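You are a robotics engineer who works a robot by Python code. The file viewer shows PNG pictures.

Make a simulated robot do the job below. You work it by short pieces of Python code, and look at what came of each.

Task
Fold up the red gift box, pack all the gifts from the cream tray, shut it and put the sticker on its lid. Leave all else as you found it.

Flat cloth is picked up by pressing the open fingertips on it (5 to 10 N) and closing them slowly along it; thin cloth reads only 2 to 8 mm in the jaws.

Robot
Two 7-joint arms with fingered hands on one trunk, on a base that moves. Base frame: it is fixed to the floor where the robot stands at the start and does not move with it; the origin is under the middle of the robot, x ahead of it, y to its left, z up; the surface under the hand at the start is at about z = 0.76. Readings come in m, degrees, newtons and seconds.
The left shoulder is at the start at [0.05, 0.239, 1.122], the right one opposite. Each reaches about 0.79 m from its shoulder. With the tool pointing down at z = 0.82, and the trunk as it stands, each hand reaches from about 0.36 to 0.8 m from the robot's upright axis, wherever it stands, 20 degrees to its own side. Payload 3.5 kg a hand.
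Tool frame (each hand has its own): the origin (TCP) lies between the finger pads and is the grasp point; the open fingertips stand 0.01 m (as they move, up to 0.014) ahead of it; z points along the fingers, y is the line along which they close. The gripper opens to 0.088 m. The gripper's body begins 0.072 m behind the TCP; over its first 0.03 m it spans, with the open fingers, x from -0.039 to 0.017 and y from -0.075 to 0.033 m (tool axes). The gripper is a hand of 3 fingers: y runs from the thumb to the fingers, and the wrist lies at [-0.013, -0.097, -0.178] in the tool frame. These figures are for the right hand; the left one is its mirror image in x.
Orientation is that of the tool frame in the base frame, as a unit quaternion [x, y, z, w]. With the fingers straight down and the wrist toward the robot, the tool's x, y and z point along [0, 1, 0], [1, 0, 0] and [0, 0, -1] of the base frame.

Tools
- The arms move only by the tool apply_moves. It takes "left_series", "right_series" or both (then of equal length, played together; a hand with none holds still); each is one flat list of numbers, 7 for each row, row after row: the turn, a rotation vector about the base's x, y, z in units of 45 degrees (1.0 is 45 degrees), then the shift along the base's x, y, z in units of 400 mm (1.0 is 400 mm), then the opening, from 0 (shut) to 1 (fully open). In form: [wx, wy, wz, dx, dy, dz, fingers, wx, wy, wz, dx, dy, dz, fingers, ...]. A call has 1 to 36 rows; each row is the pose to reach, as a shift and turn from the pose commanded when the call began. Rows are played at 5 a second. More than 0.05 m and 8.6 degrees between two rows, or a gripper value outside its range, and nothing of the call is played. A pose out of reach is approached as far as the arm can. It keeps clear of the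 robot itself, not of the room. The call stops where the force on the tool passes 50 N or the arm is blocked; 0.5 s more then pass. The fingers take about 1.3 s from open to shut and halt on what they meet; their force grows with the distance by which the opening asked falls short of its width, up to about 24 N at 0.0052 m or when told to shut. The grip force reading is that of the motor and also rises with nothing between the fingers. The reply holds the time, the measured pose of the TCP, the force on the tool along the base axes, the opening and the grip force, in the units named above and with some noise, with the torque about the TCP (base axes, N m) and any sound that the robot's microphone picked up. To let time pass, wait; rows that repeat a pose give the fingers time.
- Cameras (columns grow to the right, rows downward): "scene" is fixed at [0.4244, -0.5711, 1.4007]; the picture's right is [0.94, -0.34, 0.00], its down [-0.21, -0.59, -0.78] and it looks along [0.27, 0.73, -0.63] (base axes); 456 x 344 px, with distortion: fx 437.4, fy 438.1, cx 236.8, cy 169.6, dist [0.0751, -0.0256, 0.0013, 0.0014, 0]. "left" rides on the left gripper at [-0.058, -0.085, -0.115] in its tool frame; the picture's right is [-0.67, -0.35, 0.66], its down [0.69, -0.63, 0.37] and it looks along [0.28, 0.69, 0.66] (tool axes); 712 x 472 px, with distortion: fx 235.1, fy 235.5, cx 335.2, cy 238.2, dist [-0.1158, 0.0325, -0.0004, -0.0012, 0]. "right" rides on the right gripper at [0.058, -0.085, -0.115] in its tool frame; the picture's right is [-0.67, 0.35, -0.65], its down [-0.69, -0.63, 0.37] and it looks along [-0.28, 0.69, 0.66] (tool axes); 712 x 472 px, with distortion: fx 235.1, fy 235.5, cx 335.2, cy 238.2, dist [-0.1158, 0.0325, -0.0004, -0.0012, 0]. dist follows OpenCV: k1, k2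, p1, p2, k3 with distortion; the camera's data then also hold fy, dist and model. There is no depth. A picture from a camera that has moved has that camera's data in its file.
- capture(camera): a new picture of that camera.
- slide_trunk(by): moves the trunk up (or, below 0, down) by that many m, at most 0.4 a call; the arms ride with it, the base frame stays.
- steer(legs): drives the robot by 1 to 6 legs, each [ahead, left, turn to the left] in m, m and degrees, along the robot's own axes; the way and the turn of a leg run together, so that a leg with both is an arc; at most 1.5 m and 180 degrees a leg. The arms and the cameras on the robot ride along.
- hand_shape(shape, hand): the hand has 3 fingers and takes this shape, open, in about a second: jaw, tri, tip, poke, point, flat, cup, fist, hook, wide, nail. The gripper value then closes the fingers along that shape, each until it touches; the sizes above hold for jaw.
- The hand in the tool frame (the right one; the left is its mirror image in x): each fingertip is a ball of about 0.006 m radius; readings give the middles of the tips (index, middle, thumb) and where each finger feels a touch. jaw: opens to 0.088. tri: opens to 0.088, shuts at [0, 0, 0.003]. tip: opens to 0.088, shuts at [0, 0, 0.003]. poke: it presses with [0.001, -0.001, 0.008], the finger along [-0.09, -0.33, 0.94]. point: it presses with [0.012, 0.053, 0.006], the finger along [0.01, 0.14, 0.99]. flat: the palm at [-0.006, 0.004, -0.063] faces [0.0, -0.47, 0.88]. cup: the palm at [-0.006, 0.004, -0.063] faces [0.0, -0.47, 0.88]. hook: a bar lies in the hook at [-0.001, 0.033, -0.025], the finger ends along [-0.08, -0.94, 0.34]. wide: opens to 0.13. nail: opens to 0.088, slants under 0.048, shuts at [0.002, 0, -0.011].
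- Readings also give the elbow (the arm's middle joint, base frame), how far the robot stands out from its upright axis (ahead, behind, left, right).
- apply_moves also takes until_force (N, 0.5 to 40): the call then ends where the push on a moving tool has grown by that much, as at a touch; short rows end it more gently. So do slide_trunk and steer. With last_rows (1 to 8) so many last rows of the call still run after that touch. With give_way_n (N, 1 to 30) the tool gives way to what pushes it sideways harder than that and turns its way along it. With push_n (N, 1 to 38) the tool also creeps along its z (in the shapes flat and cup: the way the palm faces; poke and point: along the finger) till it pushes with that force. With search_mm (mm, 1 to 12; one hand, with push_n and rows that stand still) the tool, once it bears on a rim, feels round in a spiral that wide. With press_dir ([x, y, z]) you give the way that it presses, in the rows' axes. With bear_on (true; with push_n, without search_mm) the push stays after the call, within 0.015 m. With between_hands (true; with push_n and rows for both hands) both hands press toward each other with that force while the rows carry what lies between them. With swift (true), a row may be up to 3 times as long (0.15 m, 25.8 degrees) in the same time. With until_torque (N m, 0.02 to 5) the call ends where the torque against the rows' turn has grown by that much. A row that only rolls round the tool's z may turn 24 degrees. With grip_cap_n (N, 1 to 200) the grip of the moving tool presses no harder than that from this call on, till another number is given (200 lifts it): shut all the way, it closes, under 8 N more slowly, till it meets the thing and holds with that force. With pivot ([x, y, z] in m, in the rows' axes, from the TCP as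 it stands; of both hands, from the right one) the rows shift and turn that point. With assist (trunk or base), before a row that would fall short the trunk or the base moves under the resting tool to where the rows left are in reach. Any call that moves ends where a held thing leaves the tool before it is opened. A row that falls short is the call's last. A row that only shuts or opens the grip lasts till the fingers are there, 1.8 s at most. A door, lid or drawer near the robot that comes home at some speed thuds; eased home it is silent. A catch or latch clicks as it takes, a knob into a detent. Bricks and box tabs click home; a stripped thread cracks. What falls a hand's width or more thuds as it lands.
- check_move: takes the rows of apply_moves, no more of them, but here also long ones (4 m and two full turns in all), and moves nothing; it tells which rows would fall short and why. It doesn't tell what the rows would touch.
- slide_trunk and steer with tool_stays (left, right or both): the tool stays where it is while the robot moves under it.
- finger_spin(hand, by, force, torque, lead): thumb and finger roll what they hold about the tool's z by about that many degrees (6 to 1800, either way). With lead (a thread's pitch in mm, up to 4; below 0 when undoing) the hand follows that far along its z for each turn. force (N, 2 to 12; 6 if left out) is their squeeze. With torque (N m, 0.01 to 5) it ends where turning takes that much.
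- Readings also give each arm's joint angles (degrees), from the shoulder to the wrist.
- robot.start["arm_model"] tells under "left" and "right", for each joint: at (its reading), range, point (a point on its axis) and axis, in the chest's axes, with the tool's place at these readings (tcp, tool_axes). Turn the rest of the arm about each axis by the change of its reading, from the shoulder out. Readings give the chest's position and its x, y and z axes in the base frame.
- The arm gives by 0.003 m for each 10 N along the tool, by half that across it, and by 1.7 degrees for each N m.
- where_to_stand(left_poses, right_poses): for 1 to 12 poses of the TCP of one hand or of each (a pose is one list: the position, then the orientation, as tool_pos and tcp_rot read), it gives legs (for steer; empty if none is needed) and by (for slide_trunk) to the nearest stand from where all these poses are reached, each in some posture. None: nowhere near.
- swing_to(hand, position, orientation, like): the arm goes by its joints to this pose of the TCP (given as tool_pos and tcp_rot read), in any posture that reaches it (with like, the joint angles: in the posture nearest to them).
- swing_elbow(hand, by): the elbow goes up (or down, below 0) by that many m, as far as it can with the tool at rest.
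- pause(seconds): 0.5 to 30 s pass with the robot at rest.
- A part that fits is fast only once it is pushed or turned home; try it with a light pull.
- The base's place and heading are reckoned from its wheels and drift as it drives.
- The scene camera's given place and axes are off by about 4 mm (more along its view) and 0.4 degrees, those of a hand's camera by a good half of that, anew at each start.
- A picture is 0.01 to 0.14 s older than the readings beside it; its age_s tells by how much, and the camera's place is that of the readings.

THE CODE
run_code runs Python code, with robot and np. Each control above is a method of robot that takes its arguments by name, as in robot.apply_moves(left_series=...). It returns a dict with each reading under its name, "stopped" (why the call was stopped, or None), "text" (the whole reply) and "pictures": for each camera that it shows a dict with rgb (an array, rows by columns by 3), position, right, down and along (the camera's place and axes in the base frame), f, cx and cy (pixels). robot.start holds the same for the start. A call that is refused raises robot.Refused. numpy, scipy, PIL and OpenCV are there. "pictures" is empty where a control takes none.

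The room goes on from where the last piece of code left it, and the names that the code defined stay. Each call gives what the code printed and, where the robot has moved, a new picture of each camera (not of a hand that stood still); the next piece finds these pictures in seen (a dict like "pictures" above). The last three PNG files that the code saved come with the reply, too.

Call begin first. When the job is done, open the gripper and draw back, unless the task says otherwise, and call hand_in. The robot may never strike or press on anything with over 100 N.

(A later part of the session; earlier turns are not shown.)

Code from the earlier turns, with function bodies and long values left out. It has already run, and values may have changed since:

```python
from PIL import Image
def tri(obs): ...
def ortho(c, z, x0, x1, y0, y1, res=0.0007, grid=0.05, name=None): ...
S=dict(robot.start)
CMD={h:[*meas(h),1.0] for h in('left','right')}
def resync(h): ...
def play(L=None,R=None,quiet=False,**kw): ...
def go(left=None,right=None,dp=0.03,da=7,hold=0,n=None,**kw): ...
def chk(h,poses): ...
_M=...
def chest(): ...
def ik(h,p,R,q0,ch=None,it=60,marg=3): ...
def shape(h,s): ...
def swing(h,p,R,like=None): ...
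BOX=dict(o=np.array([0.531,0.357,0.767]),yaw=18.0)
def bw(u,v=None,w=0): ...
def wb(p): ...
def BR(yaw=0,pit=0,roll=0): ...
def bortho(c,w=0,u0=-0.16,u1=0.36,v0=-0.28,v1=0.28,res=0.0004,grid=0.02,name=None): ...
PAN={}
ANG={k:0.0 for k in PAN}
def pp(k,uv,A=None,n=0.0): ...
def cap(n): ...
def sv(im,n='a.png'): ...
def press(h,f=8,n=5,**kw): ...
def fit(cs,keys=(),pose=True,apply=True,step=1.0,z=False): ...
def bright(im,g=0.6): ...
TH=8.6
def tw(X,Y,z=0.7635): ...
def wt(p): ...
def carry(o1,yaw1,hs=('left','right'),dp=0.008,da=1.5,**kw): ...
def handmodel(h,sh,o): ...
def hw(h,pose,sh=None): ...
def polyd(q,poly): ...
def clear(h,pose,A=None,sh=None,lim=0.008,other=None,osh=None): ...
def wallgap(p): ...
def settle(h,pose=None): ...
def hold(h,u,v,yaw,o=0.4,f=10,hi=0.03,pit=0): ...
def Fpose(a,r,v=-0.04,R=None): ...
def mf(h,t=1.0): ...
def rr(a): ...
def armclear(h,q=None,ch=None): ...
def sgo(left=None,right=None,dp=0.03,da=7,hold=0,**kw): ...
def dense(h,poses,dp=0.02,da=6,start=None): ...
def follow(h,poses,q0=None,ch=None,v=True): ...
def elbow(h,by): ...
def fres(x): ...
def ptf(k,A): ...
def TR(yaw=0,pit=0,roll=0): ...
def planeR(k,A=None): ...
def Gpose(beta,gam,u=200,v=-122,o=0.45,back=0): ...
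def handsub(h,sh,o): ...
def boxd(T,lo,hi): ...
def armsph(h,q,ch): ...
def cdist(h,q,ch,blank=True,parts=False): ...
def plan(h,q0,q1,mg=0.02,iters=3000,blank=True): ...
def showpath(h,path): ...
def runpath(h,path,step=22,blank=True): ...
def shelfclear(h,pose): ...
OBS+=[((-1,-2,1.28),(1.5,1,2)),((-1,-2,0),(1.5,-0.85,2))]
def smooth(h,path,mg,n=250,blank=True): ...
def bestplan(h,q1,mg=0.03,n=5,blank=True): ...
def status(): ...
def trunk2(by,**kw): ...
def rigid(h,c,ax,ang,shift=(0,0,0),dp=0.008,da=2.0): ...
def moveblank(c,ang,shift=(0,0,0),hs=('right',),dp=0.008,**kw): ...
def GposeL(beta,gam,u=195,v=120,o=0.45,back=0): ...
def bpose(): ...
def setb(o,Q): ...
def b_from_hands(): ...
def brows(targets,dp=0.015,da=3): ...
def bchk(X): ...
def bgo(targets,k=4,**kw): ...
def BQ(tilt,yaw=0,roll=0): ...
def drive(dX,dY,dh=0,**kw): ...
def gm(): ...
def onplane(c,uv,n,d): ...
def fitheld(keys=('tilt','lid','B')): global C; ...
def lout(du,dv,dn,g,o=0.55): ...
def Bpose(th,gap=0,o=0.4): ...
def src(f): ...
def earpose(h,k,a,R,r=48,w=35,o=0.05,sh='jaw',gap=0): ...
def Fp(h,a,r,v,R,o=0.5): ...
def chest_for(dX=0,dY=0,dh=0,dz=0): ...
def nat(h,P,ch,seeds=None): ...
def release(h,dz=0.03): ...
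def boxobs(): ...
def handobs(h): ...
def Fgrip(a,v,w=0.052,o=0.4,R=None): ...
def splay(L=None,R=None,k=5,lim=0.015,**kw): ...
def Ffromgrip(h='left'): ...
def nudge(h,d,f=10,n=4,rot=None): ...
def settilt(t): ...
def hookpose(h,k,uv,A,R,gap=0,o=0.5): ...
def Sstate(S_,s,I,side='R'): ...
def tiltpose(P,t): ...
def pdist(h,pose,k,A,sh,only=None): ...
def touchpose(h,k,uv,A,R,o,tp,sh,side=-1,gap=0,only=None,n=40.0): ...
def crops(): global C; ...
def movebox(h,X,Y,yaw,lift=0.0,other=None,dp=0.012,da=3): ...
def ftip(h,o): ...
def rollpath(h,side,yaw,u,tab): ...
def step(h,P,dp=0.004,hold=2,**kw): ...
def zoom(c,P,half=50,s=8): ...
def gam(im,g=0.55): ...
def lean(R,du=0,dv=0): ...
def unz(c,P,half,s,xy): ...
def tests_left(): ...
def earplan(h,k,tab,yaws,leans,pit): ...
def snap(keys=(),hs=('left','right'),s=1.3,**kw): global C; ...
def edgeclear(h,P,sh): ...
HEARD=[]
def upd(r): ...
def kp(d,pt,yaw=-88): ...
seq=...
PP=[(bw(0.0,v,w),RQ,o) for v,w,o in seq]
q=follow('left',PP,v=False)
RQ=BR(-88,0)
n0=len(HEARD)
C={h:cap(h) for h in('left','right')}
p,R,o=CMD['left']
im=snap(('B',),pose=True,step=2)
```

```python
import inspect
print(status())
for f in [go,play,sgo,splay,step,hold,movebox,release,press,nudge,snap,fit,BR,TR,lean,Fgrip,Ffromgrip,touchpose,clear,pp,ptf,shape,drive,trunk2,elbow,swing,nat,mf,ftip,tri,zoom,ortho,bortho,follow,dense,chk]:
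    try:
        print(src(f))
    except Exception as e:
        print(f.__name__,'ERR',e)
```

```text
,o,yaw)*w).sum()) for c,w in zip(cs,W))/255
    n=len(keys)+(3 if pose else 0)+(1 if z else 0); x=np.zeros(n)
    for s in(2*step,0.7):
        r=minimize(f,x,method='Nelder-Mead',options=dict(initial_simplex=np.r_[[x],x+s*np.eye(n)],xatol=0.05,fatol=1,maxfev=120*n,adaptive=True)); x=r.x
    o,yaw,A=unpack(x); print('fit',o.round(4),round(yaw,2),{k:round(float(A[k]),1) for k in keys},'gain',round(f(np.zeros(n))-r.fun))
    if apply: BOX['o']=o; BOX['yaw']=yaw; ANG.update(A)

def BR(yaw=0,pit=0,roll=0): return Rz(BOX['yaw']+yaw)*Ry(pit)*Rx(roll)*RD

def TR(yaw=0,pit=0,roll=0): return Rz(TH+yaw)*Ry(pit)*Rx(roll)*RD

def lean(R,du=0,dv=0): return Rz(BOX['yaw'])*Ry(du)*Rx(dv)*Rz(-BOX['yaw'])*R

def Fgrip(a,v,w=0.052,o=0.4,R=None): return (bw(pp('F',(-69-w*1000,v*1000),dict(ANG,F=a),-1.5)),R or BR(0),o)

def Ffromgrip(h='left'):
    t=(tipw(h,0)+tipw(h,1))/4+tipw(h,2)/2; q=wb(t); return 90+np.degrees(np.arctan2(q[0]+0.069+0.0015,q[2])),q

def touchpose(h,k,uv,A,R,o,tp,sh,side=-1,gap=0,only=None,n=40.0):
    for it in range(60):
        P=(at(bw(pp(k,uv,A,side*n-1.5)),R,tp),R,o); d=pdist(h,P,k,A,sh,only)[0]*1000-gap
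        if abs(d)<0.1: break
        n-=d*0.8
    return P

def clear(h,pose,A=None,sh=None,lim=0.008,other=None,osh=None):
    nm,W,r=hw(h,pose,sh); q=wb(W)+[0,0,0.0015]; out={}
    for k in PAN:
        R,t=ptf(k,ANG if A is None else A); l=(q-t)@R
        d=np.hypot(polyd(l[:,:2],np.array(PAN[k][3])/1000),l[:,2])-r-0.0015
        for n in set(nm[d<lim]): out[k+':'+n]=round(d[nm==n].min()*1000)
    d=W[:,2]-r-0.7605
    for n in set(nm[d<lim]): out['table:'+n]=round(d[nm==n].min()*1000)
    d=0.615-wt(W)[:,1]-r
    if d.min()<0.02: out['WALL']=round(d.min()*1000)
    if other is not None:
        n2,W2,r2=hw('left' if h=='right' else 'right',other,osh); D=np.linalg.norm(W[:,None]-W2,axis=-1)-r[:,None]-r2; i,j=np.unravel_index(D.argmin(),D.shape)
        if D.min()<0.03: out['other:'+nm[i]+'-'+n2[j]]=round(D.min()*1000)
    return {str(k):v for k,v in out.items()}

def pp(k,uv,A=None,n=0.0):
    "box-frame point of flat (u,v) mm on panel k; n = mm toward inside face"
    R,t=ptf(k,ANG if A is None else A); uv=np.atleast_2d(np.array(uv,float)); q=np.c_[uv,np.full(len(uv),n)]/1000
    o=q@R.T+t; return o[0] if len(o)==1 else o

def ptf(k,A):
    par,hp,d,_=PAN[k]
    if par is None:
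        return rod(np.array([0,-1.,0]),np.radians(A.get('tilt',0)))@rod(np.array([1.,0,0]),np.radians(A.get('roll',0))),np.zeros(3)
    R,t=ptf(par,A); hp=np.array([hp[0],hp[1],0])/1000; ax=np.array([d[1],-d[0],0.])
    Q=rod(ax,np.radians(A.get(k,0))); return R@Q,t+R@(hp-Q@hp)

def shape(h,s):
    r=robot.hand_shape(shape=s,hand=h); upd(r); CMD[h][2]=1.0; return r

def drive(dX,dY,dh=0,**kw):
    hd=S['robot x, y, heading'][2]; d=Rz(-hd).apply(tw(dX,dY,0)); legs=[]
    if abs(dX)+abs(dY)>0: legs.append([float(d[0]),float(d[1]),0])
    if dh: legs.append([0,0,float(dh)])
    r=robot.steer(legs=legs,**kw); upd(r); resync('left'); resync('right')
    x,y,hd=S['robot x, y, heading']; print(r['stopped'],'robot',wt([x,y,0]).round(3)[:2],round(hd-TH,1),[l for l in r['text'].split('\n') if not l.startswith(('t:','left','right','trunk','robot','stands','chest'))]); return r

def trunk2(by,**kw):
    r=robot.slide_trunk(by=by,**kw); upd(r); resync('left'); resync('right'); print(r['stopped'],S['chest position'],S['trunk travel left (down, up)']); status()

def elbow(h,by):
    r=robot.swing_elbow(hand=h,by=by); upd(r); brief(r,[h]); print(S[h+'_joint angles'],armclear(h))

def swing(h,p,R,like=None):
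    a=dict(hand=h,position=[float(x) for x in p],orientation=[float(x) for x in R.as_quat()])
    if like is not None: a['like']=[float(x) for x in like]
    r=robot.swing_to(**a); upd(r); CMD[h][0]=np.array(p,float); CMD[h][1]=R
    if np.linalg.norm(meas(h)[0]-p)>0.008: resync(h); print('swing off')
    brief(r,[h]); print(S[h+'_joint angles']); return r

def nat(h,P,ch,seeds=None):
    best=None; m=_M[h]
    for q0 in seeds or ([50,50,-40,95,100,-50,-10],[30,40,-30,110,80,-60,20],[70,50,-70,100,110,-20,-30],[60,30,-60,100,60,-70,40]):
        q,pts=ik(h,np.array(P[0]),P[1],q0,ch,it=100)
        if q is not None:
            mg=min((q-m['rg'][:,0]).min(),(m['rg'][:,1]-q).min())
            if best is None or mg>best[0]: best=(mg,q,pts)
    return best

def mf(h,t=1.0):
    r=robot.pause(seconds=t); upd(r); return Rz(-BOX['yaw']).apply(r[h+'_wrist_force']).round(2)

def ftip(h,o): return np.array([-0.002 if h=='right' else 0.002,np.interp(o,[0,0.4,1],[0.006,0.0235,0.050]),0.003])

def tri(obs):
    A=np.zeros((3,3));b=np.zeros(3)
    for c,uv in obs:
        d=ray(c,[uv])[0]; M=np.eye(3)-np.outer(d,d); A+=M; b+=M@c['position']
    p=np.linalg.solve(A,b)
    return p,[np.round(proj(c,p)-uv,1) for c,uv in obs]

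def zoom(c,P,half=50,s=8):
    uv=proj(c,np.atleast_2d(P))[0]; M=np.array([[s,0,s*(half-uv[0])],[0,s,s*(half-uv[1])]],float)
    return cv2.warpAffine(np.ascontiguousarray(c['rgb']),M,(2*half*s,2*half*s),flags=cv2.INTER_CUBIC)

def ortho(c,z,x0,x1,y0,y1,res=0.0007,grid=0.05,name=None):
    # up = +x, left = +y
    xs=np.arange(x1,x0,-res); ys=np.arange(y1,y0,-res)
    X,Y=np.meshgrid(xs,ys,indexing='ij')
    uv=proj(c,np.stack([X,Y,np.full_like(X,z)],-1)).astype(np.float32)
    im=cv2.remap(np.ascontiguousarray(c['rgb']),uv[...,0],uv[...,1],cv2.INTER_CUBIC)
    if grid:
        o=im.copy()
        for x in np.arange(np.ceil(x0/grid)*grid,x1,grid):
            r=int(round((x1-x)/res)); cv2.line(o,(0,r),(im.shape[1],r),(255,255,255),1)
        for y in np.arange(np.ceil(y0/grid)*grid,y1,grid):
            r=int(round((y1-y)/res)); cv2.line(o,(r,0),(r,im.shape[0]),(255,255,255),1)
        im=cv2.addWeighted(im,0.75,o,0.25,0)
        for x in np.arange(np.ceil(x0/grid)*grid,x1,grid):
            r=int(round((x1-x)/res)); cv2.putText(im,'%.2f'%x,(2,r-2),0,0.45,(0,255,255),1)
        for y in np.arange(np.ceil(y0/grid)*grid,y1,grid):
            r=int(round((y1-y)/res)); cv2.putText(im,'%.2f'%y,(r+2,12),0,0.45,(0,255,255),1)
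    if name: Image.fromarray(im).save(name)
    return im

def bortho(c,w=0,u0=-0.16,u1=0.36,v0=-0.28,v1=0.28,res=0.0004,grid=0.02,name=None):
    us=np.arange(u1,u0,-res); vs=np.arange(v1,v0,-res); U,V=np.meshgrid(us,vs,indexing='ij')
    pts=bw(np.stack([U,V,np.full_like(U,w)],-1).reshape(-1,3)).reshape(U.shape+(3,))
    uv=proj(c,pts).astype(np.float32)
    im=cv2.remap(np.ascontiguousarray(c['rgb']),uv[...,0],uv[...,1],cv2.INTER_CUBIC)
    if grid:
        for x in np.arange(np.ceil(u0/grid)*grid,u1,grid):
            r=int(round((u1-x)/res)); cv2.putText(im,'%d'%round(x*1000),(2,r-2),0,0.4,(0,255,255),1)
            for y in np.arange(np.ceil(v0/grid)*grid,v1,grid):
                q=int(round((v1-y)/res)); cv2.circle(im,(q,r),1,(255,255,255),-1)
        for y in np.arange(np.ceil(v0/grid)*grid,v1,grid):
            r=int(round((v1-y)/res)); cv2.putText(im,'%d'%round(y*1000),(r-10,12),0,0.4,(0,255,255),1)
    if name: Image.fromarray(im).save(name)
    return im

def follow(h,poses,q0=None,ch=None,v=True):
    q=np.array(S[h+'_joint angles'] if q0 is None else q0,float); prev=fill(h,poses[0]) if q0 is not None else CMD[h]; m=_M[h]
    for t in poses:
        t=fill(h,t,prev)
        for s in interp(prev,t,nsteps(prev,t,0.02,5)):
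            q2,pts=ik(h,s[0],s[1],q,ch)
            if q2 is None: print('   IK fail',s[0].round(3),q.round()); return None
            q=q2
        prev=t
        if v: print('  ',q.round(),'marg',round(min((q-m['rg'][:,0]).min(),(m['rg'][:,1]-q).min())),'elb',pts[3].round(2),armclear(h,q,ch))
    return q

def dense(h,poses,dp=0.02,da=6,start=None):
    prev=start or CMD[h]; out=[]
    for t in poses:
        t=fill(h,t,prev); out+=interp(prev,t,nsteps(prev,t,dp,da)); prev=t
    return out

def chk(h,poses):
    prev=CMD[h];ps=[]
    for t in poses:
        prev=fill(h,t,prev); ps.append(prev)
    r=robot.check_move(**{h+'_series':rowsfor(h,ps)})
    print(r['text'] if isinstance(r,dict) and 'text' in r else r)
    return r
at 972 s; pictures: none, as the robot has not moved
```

```python
status()
for k in ['scene','left','right']:
    r=robot.capture(camera=k); C[k]=r['pictures'][k]
    Image.fromarray(np.ascontiguousarray(C[k]['rgb'])).resize((C[k]['rgb'].shape[1]*2,C[k]['rgb'].shape[0]*2),Image.BICUBIC).save(k+'_now.png')
print(BOX,ANG)
print(PAN)
```

```text
left [0.361 0.329 0.919] [ 34.  65.  -3. 120. 117. -85.   5.] {'unit': 0.147, 'wall': 0.045, 'floor': 0.893, 'base': 0.647, 'torso': 0.276, 'blank': 0.121}
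right [0.432 0.103 0.811] [ 114.   32. -107.  116.   80.  -90.  154.] {'unit': 0.038, 'wall': 0.454, 'floor': 0.803, 'base': 0.55, 'torso': 0.146, 'blank': 0.009}
{'o': array([0.44435854, 0.24355425, 0.7635    ]), 'yaw': np.float64(31.19503663049727)} {'base': 0.0, 'F': 88.5, 'B': np.float64(87.08152251161012), 'lid': 0, 'T': np.float64(1.6939439413598922), 'eFL': 90, 'eBL': 90, 'SL': 90, 'sL': 90, 'IL': 90, 'DL': 0, 'eFR': 90, 'eBR': 90, 'SR': 90, 'sR': 90, 'IR': 90, 'DR': np.float64(0.8349246584057817), 'tilt': 0, 'roll': 0}
{'base': (None, None, None, [(-69.048, -109.368), (69.048, -109.368), (69.048, 109.368), (-69.048, 109.368)]), 'F': ('base', (-69.048, 0.0), (-1, 0), [(-69.048, -105.84), (-141.12, -105.84), (-141.12, -11.088000000000001), (-131.04, -4.032), (-131.04, 4.032), (-141.12, 11.088000000000001), (-141.12, 105.84), (-69.048, 105.84)]), 'B': ('base', (69.048, 0.0), (1, 0), [(69.048, -105.84), (142.12800000000001, -105.84), (142.12800000000001, 105.84), (69.048, 105.84)]), 'lid': ('B', (143.136, 0.0), (1, 0), [(143.136, -96.264), (277.2, -96.264), (277.2, 96.264), (143.136, 96.264)]), 'T': ('lid', (277.2, 0.0), (1, 0), [(277.2, -92.736), (324.576, -92.736), (336.672, -86.688), (342.72, -74.592), (342.72, 74.592), (336.672, 86.688), (324.576, 92.736), (277.2, 92.736)]), 'eFL': ('F', (0.0, 105.84), (0, 1), [(-72.576, 105.84), (-72.576, 167.328), (-75.6, 170.352), (-123.984, 170.352), (-136.08, 145.152), (-139.104, 105.84)]), 'eBL': ('B', (0.0, 105.84), (0, 1), [(72.576, 105.84), (72.576, 167.328), (75.6, 170.352), (123.984, 170.352), (136.08, 145.152), (139.104, 105.84)]), 'SL': ('base', (0.0, 109.368), (0, 1), [(-70.056, 109.368), (-70.056, 182.448), (70.056, 182.448), (70.056, 109.368)]), 'sL': ('SL', (0.0, 182.448), (0, 1), [(-66.024, 182.448), (-66.024, 190.008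), (66.024, 190.008), (66.024, 182.448)]), 'IL': ('sL', (0.0, 190.008), (0, 1), [(-66.024, 190.008), (-63.504, 260.064), (63.504, 260.064), (66.024, 190.008)]), 'DL': ('lid', (0.0, 96.264), (0, 1), [(144.144, 96.264), (147.168, 108.864), (156.24, 123.984), (176.4, 144.144), (203.616, 161.28), (248.976, 161.28), (270.144, 96.264)]), 'eFR': ('F', (0.0, -105.84), (0, -1), [(-72.576, -105.84), (-72.576, -167.328), (-75.6, -170.352), (-123.984, -170.352), (-136.08, -145.152), (-139.104, -105.84)]), 'eBR': ('B', (0.0, -105.84), (0, -1), [(72.576, -105.84), (72.576, -167.328), (75.6, -170.352), (123.984, -170.352), (136.08, -145.152), (139.104, -105.84)]), 'SR': ('base', (0.0, -109.368), (0, -1), [(-70.056, -109.368), (-70.056, -182.448), (70.056, -182.448), (70.056, -109.368)]), 'sR': ('SR', (0.0, -182.448), (0, -1), [(-66.024, -182.448), (-66.024, -190.008), (66.024, -190.008), (66.024, -182.448)]), 'IR': ('sR', (0.0, -190.008), (0, -1), [(-66.024, -190.008), (-63.504, -260.064), (63.504, -260.064), (66.024, -190.008)]), 'DR': ('lid', (0.0, -96.264), (0, -1), [(144.144, -96.264), (147.168, -108.864), (156.24, -123.984), (176.4, -144.144), (203.616, -161.28), (248.976, -161.28), (270.144, -96.264)])}
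at 972 s; pictures: scene_now.png, left_now.png, right_now.png
```

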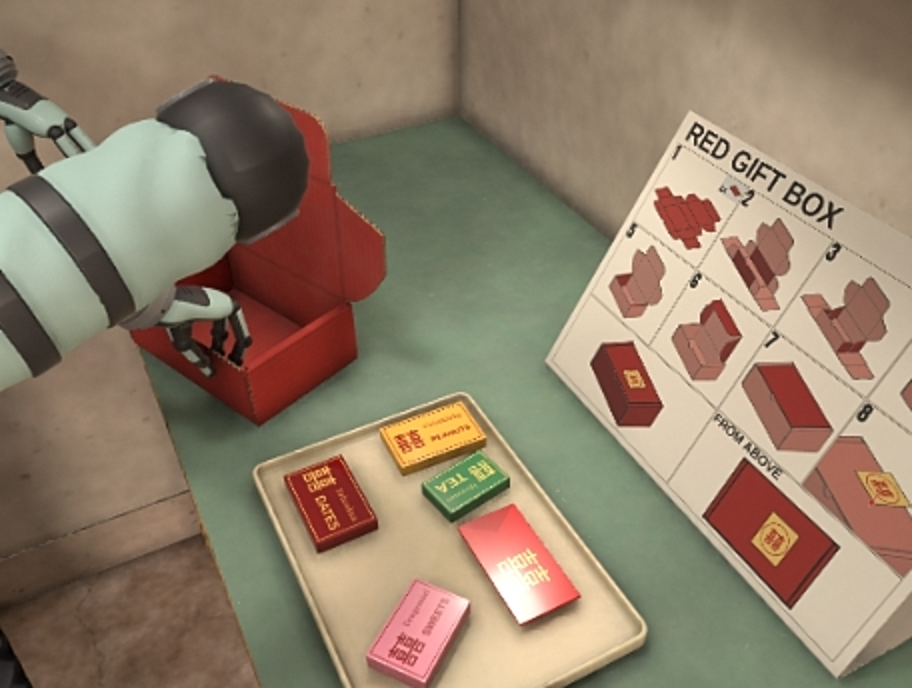

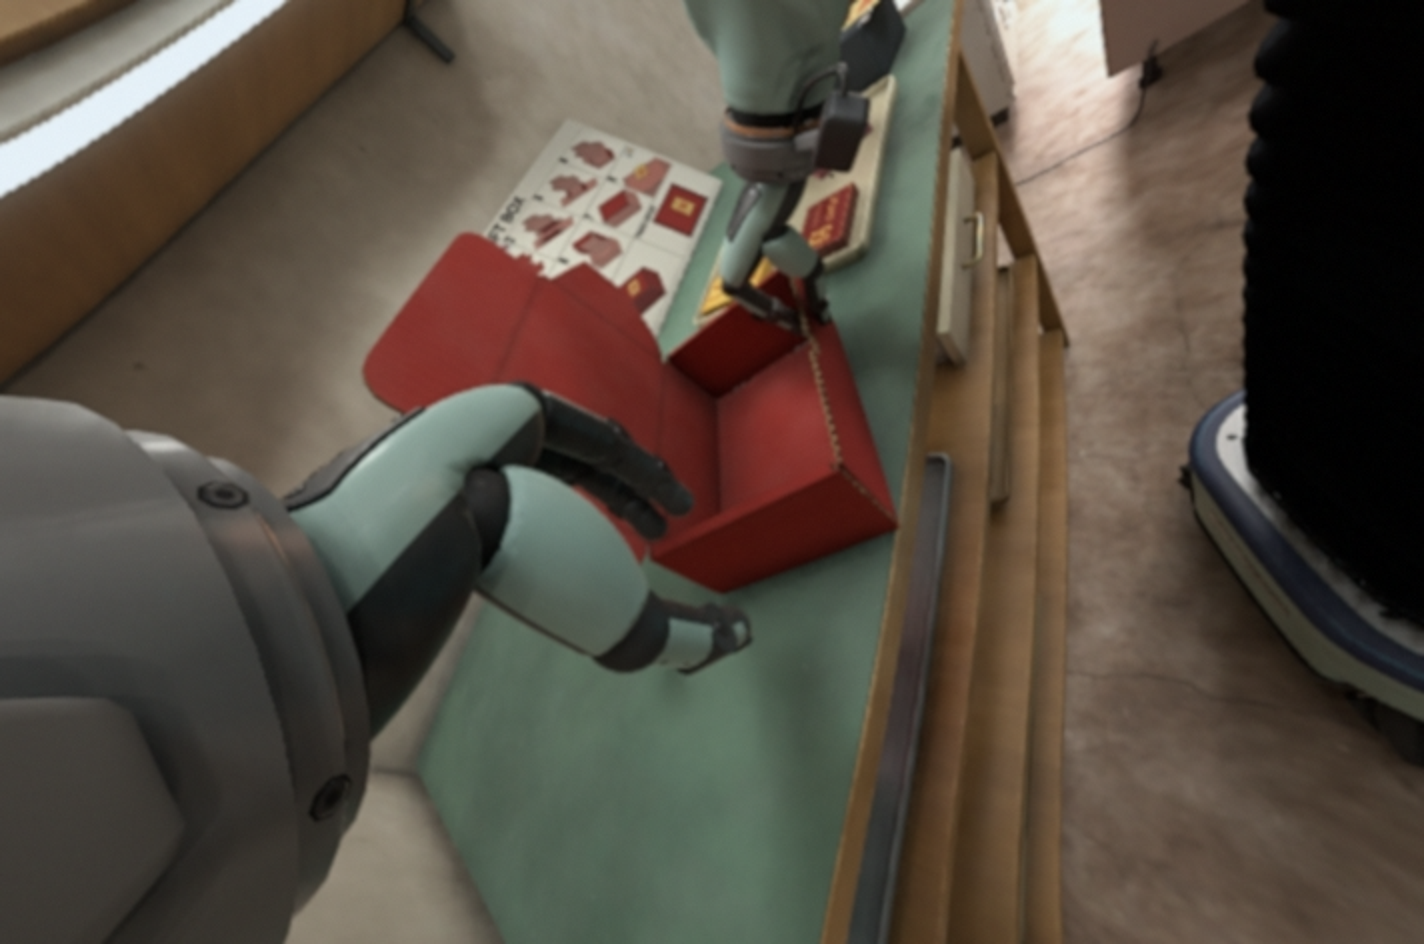

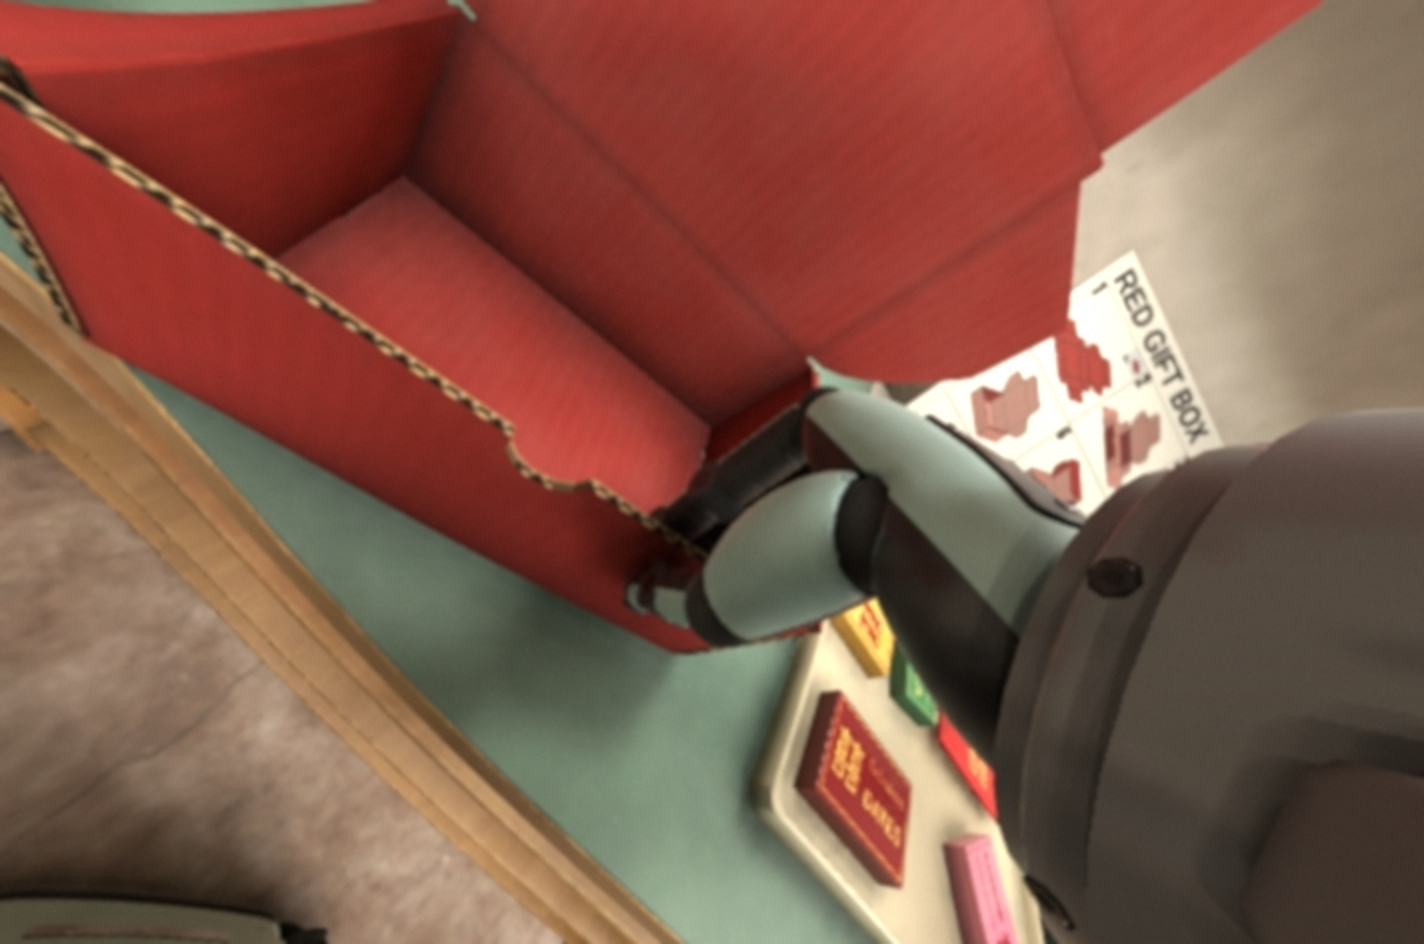

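```python
resync('right'); p,R,o=CMD['right']
go(right=(p,R,0.3),hold=2)
follow('right',[(p+[0,0,0.06],R,0.3),(tw(0.43,0.03,0.92),TR(20),0.3)])
sgo(right=(p+[0,0,0.06],R,0.3),dp=0.015)
im=snap(); sv(im,'ov.png'); print(wt(BOX['o']),BOX['yaw']-TH); status()
```

```text
t=973.9 stop=None
 r p=[0.4115, 0.1662, 0.8112] F=[-0.4, -0.1, 0.3] M=[0.02, -0.02, -0.01] op=0.027 gf=0.0 elb=[0.4531, -0.0786, 1.1501]
  right joints allow a turn about the tool's z of: [20.0, -80.0] | stops so far: 2
   [ 121.   36. -104.  118.   89.  -90.  150.] marg 22 elb [ 0.45 -0.09  1.19] (0.191, 0.501)
   [ 123.   56. -101.  134.   86.  -85.  134.] marg 10 elb [ 0.46 -0.2   1.22] (0.209, 0.584)
t=975.1 stop=None
 r p=[0.4128, 0.1651, 0.8715] F=[-0.2, -0.5, 0.6] M=[-0.01, 0.01, 0.0] op=0.027 gf=0.1 elb=[0.4486, -0.0947, 1.1937]
  right joints allow a turn about the tool's z of: [50.0, -70.0] | stops so far: 2
{'right': (0.194, 0.504)}
fit [0.4433 0.2437 0.7635] 31.65 {} gain 343
[0.47472839 0.17468225 0.7635    ] 23.050705339598522
left [0.361 0.329 0.919] [ 34.  65.  -3. 120. 117. -85.   5.] {'unit': 0.146, 'wall': 0.045, 'floor': 0.893, 'base': 0.647, 'torso': 0.275, 'blank': 0.12}
right [0.433 0.102 0.871] [ 121.   36. -104.  119.   89.  -90.  150.] {'unit': 0.098, 'wall': 0.454, 'floor': 0.863, 'base': 0.601, 'torso': 0.139, 'blank': 0.07}
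at 975 s; pictures: scene, right, ov.png
```

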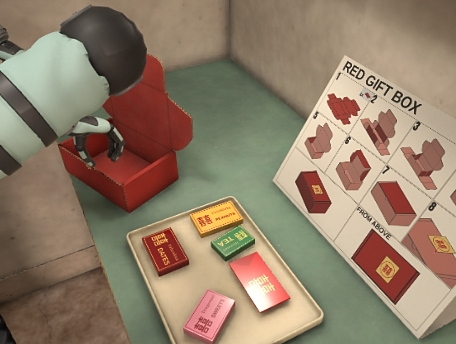

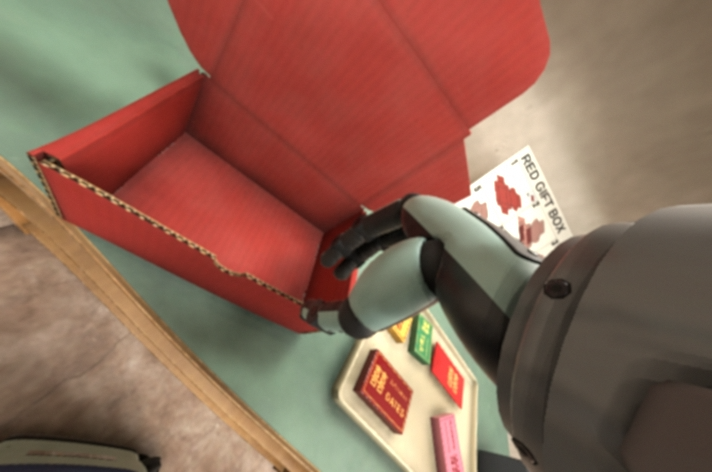

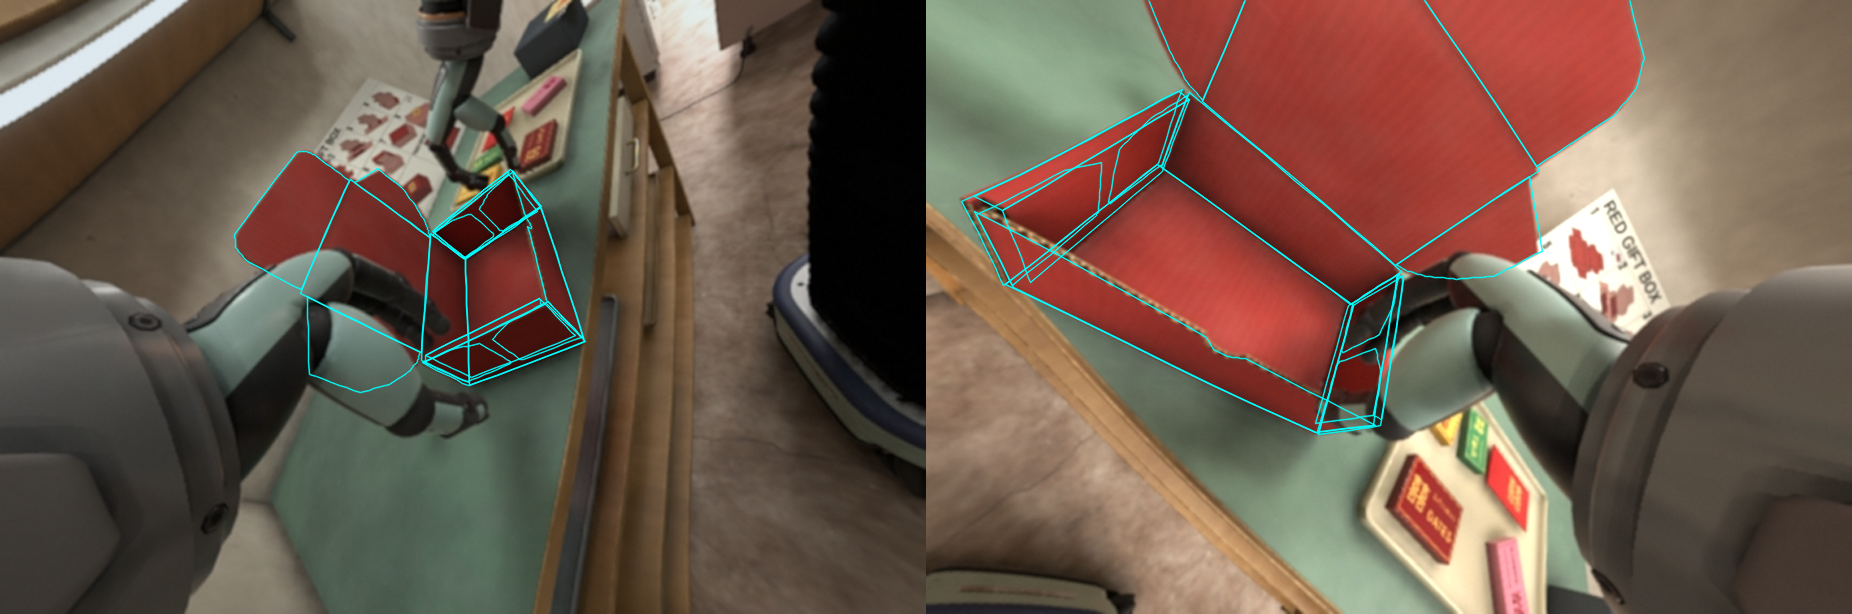

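```python
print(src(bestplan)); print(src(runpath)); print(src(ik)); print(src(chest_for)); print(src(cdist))
ch=chest()
for P in [(tw(0.47,-0.12,0.92),TR(30)),(tw(0.47,-0.12,0.92),TR(0)),(tw(0.6,-0.046,0.78),TR(90)),(tw(0.6,-0.046,0.88),TR(90)),(tw(0.6,-0.22,0.78),TR(-10)),(tw(0.48,-0.08,0.78),TR(0)),(tw(0.49,-0.245,0.78),TR(45)),(tw(0.5,0.12,0.78),TR(105)),(tw(0.5,0.2,0.78),TR(105)),(tw(0.5,0.2,0.88),TR(105))]:
    b=nat('right',P,ch); print(wt(P[0]).round(2), None if b is None else (round(b[0]),b[1].round(),wt(b[2][3]).round(2)))
print(_M['right']['rg'])
```

```text
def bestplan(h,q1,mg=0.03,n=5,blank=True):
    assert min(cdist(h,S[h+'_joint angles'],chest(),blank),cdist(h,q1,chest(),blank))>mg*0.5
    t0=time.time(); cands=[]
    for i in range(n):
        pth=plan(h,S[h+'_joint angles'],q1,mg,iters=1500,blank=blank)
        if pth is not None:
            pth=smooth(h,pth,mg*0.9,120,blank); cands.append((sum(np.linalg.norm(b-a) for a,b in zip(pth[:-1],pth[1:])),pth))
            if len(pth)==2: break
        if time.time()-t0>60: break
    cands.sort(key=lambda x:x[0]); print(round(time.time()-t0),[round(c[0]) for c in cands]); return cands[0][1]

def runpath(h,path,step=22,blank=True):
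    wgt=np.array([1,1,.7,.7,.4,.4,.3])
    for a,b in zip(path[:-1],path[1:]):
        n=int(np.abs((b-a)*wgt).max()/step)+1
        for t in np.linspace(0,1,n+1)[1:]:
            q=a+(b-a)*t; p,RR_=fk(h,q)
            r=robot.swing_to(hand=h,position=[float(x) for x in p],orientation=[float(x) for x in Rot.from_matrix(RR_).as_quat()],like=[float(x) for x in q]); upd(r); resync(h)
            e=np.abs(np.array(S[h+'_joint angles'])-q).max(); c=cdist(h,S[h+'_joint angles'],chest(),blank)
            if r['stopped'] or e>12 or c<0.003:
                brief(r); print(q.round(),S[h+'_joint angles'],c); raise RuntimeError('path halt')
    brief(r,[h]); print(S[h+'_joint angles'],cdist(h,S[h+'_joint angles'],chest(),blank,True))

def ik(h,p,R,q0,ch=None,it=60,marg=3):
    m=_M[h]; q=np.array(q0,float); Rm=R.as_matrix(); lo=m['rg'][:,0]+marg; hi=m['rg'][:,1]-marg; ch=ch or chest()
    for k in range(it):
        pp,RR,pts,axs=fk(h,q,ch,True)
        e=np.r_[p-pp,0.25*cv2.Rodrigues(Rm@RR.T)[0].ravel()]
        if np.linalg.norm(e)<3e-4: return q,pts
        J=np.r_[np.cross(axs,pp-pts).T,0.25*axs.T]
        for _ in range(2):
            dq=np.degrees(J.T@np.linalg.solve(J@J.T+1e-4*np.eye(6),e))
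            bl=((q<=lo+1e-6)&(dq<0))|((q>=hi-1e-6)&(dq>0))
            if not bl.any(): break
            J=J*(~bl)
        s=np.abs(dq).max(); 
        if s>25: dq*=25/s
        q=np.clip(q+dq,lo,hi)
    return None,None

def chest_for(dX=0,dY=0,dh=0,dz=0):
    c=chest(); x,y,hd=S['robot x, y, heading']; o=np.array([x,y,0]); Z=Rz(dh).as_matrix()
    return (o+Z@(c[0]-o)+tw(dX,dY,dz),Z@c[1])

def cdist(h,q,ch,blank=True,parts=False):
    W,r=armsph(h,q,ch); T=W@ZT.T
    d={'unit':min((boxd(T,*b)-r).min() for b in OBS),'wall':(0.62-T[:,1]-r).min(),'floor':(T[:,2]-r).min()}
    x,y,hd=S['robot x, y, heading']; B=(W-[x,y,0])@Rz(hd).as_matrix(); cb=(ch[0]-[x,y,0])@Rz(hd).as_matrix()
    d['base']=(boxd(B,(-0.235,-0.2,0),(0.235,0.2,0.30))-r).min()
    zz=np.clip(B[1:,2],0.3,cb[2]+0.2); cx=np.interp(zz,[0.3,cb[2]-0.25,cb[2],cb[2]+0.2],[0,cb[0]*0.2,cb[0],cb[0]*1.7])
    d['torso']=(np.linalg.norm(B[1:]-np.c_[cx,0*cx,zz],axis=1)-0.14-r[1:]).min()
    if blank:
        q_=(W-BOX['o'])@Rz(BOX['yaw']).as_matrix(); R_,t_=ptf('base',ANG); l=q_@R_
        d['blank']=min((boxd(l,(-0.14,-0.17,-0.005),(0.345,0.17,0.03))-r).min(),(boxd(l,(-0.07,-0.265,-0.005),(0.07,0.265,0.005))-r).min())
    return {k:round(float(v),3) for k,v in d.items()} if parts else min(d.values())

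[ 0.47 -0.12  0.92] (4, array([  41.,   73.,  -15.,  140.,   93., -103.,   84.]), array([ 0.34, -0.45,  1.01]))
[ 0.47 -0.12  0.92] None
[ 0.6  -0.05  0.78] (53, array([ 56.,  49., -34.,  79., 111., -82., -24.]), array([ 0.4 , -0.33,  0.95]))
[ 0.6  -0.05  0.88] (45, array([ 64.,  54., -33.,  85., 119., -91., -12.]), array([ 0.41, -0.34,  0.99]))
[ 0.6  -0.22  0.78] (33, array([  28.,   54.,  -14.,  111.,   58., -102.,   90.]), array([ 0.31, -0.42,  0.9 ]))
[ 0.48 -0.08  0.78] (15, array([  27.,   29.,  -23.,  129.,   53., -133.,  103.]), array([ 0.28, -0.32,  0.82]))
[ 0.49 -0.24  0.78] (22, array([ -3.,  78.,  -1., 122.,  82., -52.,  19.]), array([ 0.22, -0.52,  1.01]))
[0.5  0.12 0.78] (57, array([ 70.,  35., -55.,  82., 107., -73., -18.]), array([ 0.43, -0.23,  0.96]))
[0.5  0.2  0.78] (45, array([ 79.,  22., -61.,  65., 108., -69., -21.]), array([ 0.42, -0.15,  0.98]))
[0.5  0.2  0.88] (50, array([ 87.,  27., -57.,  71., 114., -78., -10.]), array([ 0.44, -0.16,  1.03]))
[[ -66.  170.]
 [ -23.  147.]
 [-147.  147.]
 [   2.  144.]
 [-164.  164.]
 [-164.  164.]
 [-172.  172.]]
at 975 s; pictures: none, as the robot has not moved
```

```python
Ps=[(tw(0.605,-0.046,0.78),TR(90)),(tw(0.6,-0.12,0.78),TR(80)),(tw(0.6,-0.22,0.78),TR(-10)),(tw(0.48,-0.08,0.78),TR(0)),(tw(0.48,-0.08,0.88),TR(0)),(tw(0.49,-0.245,0.78),TR(45)),(tw(0.52,0.12,0.78),TR(105)),(tw(0.5,0.2,0.78),TR(105)),(tw(0.5,0.2,0.88),TR(105)),(tw(0.40,0.19,0.81),TR(23))]
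print(S['chest position'],S['trunk travel left (down, up)'])
for dX,dY,dh,dz in [(-0.06,0,0,0),(-0.1,0,0,0),(-0.1,0,-8,0),(-0.08,0,-8,0.04),(-0.12,0,-8,0.04),(-0.1,0.03,-10,0.04),(-0.1,-0.03,0,0.04)]:
    ch=chest_for(dX,dY,dh,dz); out=[]
    for P in Ps:
        b=nat('right',P,ch); out.append(None if b is None else (round(b[0]),round(b[1][3]),round(b[2][3][2],2)))
    print((dX,dY,dh,dz),out)
```

```text
[0.0244, -0.0121, 1.0807] [-0.161, 0.293]
(-0.06, 0, 0, 0) [(49, 54, np.float64(0.96)), (51, 66, np.float64(0.96)), (48, 96, np.float64(0.91)), (26, 118, np.float64(0.85)), (20, 124, np.float64(0.92)), (34, 110, np.float64(0.98)), (48, 55, np.float64(0.96)), (38, 40, np.float64(0.99)), (44, 49, np.float64(1.04)), (35, 94, np.float64(0.91))]
(-0.1, 0, 0, 0) [(21, 23, np.float64(1.01)), (45, 47, np.float64(0.97)), (60, 84, np.float64(0.92)), (34, 110, np.float64(0.86)), (29, 115, np.float64(0.93)), (43, 101, np.float64(0.97)), (29, 31, np.float64(1.0)), None, (13, 15, np.float64(1.07)), (39, 88, np.float64(0.93))]
(-0.1, 0, -8, 0) [None, (16, 18, np.float64(1.02)), (69, 75, np.float64(0.96)), (43, 101, np.float64(0.87)), (37, 107, np.float64(0.97)), (49, 95, np.float64(0.94)), None, None, None, (29, 77, np.float64(0.95))]
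(-0.08, 0, -8, 0.04) [None, (31, 33, np.float64(1.02)), (66, 78, np.float64(0.97)), (42, 102, np.float64(0.88)), (34, 110, np.float64(0.93)), (48, 96, np.float64(0.96)), None, None, None, (25, 77, np.float64(0.95))]
(-0.12, 0, -8, 0.04) [None, None, (62, 64, np.float64(1.03)), (51, 93, np.float64(0.93)), (44, 100, np.float64(0.95)), (59, 85, np.float64(0.96)), None, None, None, (27, 69, np.float64(0.97))]
(-0.1, 0.03, -10, 0.04) [None, None, (67, 69, np.float64(1.03)), (46, 98, np.float64(0.89)), (38, 106, np.float64(0.94)), (57, 87, np.float64(0.97)), None, None, None, (29, 79, np.float64(0.95))]
(-0.1, -0.03, 0, 0.04) [None, (38, 40, np.float64(1.02)), (64, 80, np.float64(0.94)), (41, 103, np.float64(0.88)), (33, 111, np.float64(0.93)), (45, 99, np.float64(0.97)), None, None, None, (30, 77, np.float64(0.95))]
at 975 s; pictures: none, as the robot has not moved
```

```python
sgo(right=(CMD['right'][0]+[0,0,0.03],None,0.3),quiet=True)
drive(-0.055,0)
print(OBS); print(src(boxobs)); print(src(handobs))
b=nat('right',(tw(0.40,0.10,0.90),TR(23)),chest()); print(b[0],b[1].round()); status()
```

```text
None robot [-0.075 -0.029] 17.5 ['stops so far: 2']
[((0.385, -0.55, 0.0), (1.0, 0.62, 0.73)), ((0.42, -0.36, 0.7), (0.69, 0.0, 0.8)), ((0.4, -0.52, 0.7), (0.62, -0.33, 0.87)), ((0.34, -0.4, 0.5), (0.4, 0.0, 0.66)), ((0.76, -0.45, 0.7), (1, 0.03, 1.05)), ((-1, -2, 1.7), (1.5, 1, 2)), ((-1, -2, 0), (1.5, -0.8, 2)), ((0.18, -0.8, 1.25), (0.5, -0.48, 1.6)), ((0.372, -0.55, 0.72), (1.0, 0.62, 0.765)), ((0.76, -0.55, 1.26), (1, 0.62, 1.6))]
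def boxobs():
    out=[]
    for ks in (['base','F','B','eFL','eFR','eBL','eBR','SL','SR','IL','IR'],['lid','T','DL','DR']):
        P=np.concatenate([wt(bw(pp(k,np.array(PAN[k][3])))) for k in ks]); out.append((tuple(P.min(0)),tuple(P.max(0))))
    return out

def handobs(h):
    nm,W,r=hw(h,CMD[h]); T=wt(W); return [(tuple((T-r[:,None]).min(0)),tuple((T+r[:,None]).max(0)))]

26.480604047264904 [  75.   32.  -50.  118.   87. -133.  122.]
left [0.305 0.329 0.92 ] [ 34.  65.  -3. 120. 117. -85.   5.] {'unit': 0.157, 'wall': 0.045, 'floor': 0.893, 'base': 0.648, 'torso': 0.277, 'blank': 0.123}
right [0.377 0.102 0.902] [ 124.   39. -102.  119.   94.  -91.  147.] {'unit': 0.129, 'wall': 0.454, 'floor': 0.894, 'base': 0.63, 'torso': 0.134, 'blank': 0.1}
at 977 s; pictures: scene, right, left
```

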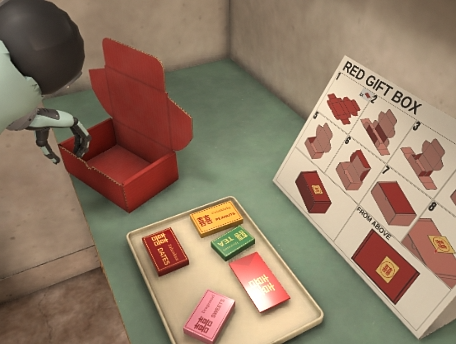

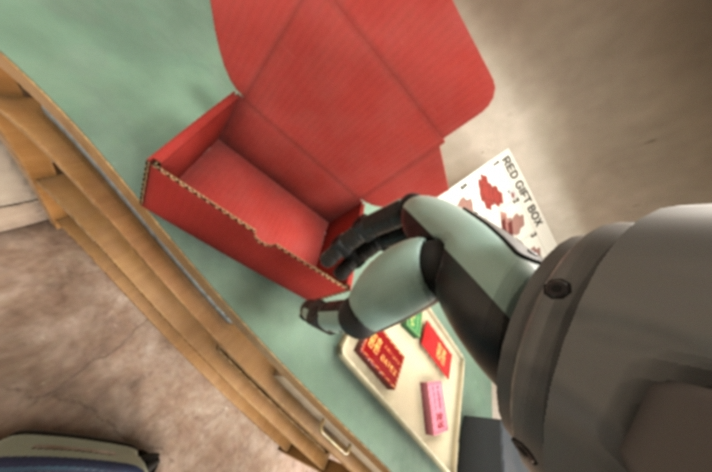

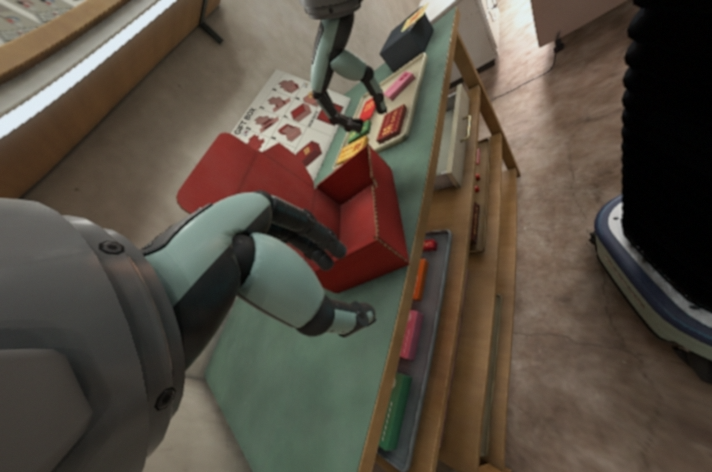

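```python
im=snap()
P1=(bw(-0.0705,0.045,0.115),BR(0),0.35); P2=(bw(-0.0705,0.045,0.050),BR(0),0.35)
print(clear('right',P2,other=CMD['left']),clear('right',P1,other=CMD['left']))
follow('right',[P1,P2])
```

```text
fit [0.4431 0.2438 0.7635] 31.99 {} gain 97
{} {}
   [116.  28. -97. 101.  86. -82. 125.] marg 43 elb [ 0.39 -0.06  1.16] (0.201, 0.429)
   [ 110.   24. -101.   98.   77.  -80.  129.] marg 43 elb [ 0.39 -0.05  1.12] (0.137, 0.429)
at 977 s; pictures: none, as the robot has not moved
```

```python
sgo(right=P1,quiet=True); settle('right'); sgo(right=P2,dp=0.015,quiet=True); settle('right')
go(right=(None,None,0.0),hold=3)
movebox('right',0.505,0.160,TH+18)
im=snap(); sv(im,'ov.png'); print(wt(BOX['o']),BOX['yaw']-TH); status()
```

```text
t=983.9 stop=None
 r p=[0.3581, 0.2444, 0.8148] F=[-0.5, -0.9, 0.7] M=[0.05, -0.02, 0.0] op=0.0 gf=24.2 elb=[0.3851, -0.052, 1.121]
  right_touch: [[0.0054, -0.0003, 0.0027], [-0.0116, -0.0015, 0.0032], [0.001, -0.0043, 0.0018]] | right joints allow a turn about the tool's z of: [50.0, -50.0] | stops so far: 2
t=985.0 stop=None
 r p=[0.3938, 0.2428, 0.814] F=[0.2, 0.3, 0.7] M=[0.04, -0.04, 0.02] op=0.0 gf=24.0 elb=[0.3868, -0.0593, 1.1226]
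  right_touch: [[0.0043, -0.0017, 0.0031], [-0.0109, -0.0005, 0.0031], [-0.0002, -0.0038, 0.0025]] | right joints allow a turn about the tool's z of: [60.0, -50.0] | stops so far: 2
{'right': (0.137, 0.432)}
fit [0.4724 0.2356 0.7635] 28.55 {} gain 2383
[0.50228314 0.16231759 0.7635    ] 19.951871778195027
left [0.305 0.329 0.92 ] [ 34.  65.  -3. 120. 117. -85.   5.] {'unit': 0.157, 'wall': 0.044, 'floor': 0.893, 'base': 0.648, 'torso': 0.277, 'blank': 0.126}
right [0.426 0.181 0.814] [ 109.   25. -100.   94.   79.  -81.  129.] {'unit': 0.041, 'wall': 0.387, 'floor': 0.806, 'base': 0.586, 'torso': 0.208, 'blank': 0.013}
at 985 s; pictures: scene, right, ov.png
```

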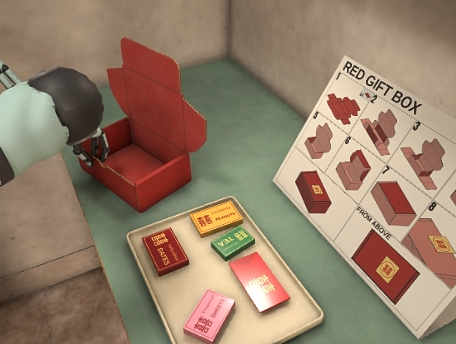

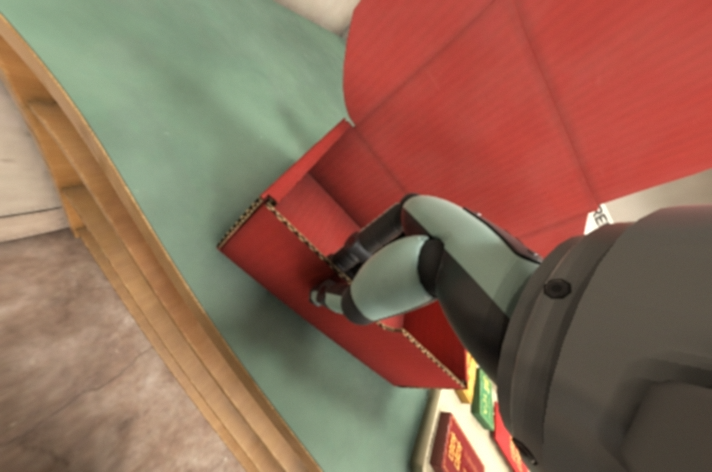

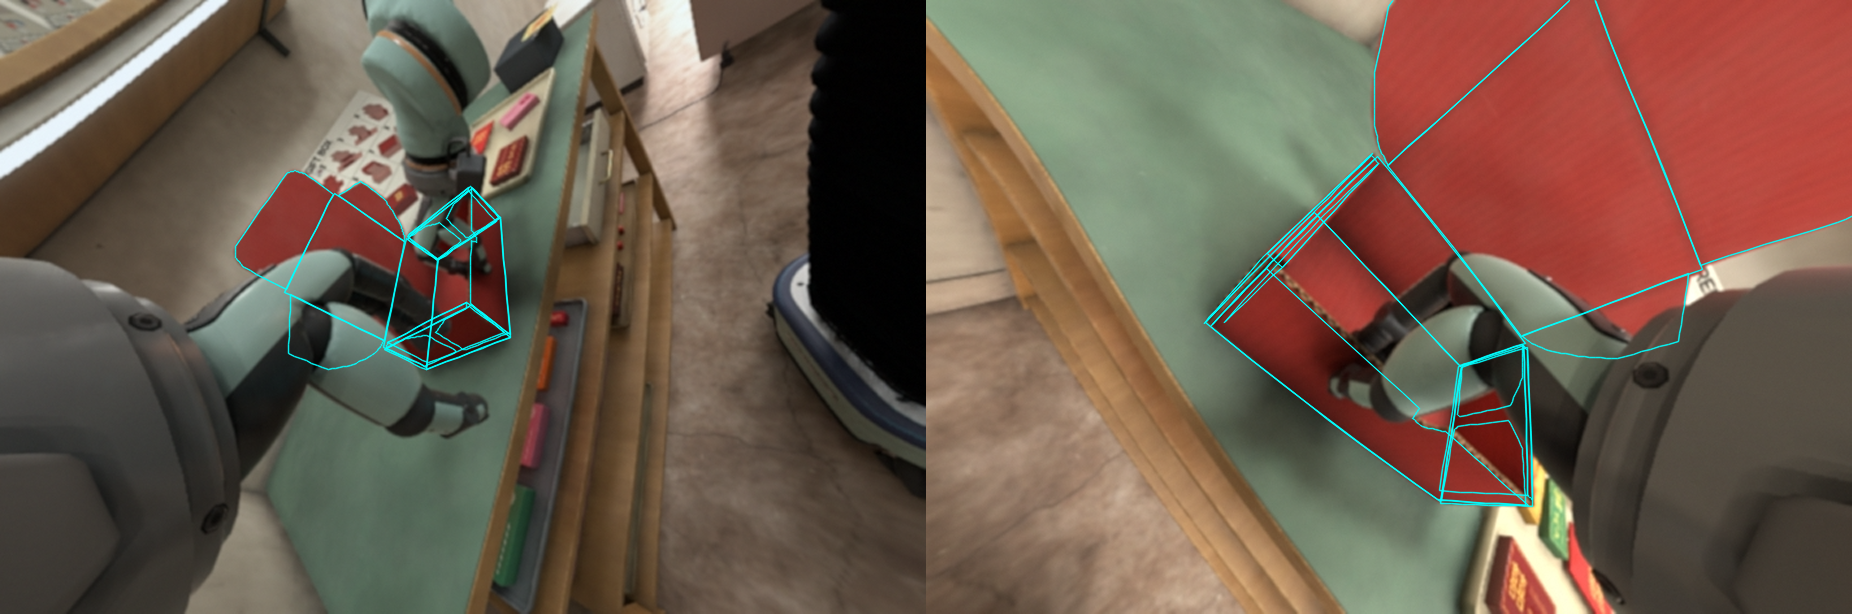

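```python
resync('right'); p,R,o=CMD['right']
go(right=(p,R,0.35),hold=2,quiet=True)
sgo(right=(p+[0,0,0.075],R,0.35),dp=0.015,quiet=True)
V=[(tw(0.46,-0.02,0.90),TR(50),0.5),(tw(0.60,-0.08,0.87),TR(75),0.5),(tw(0.62,-0.2,0.87),TR(60),0.5),(tw(0.52,-0.26,0.87),TR(20),0.5),(tw(0.50,-0.14,0.87),TR(10),0.5)]
follow('right',V)
print([clear('right',v) for v in dense('right',V[:2])])
```

```text
[106.  76. -95. 122.  81. -50.  63.] marg 22 elb [ 0.4  -0.31  1.17] (0.189, 0.657)
   [ 90.  68. -84.  77. 137. -55. -28.] marg 27 elb [ 0.42 -0.29  1.11] (0.159, 0.725)
   [ 85.  81. -84.  78. 139. -52. -28.] marg 25 elb [ 0.39 -0.36  1.12] (0.159, 0.842)
   [ 93. 105. -99. 118.  77. -41.  58.] marg 26 elb [ 0.31 -0.44  1.16] (0.159, 0.874)
   [ 98.  87. -95. 126.  70. -69. 104.] marg 18 elb [ 0.37 -0.37  1.15] (0.159, 0.744)
[{}, {}, {}, {}, {}, {}, {}, {}, {}, {}, {}, {}, {}, {}, {}, {}, {}, {}, {}]
at 988 s; pictures: scene, right
```

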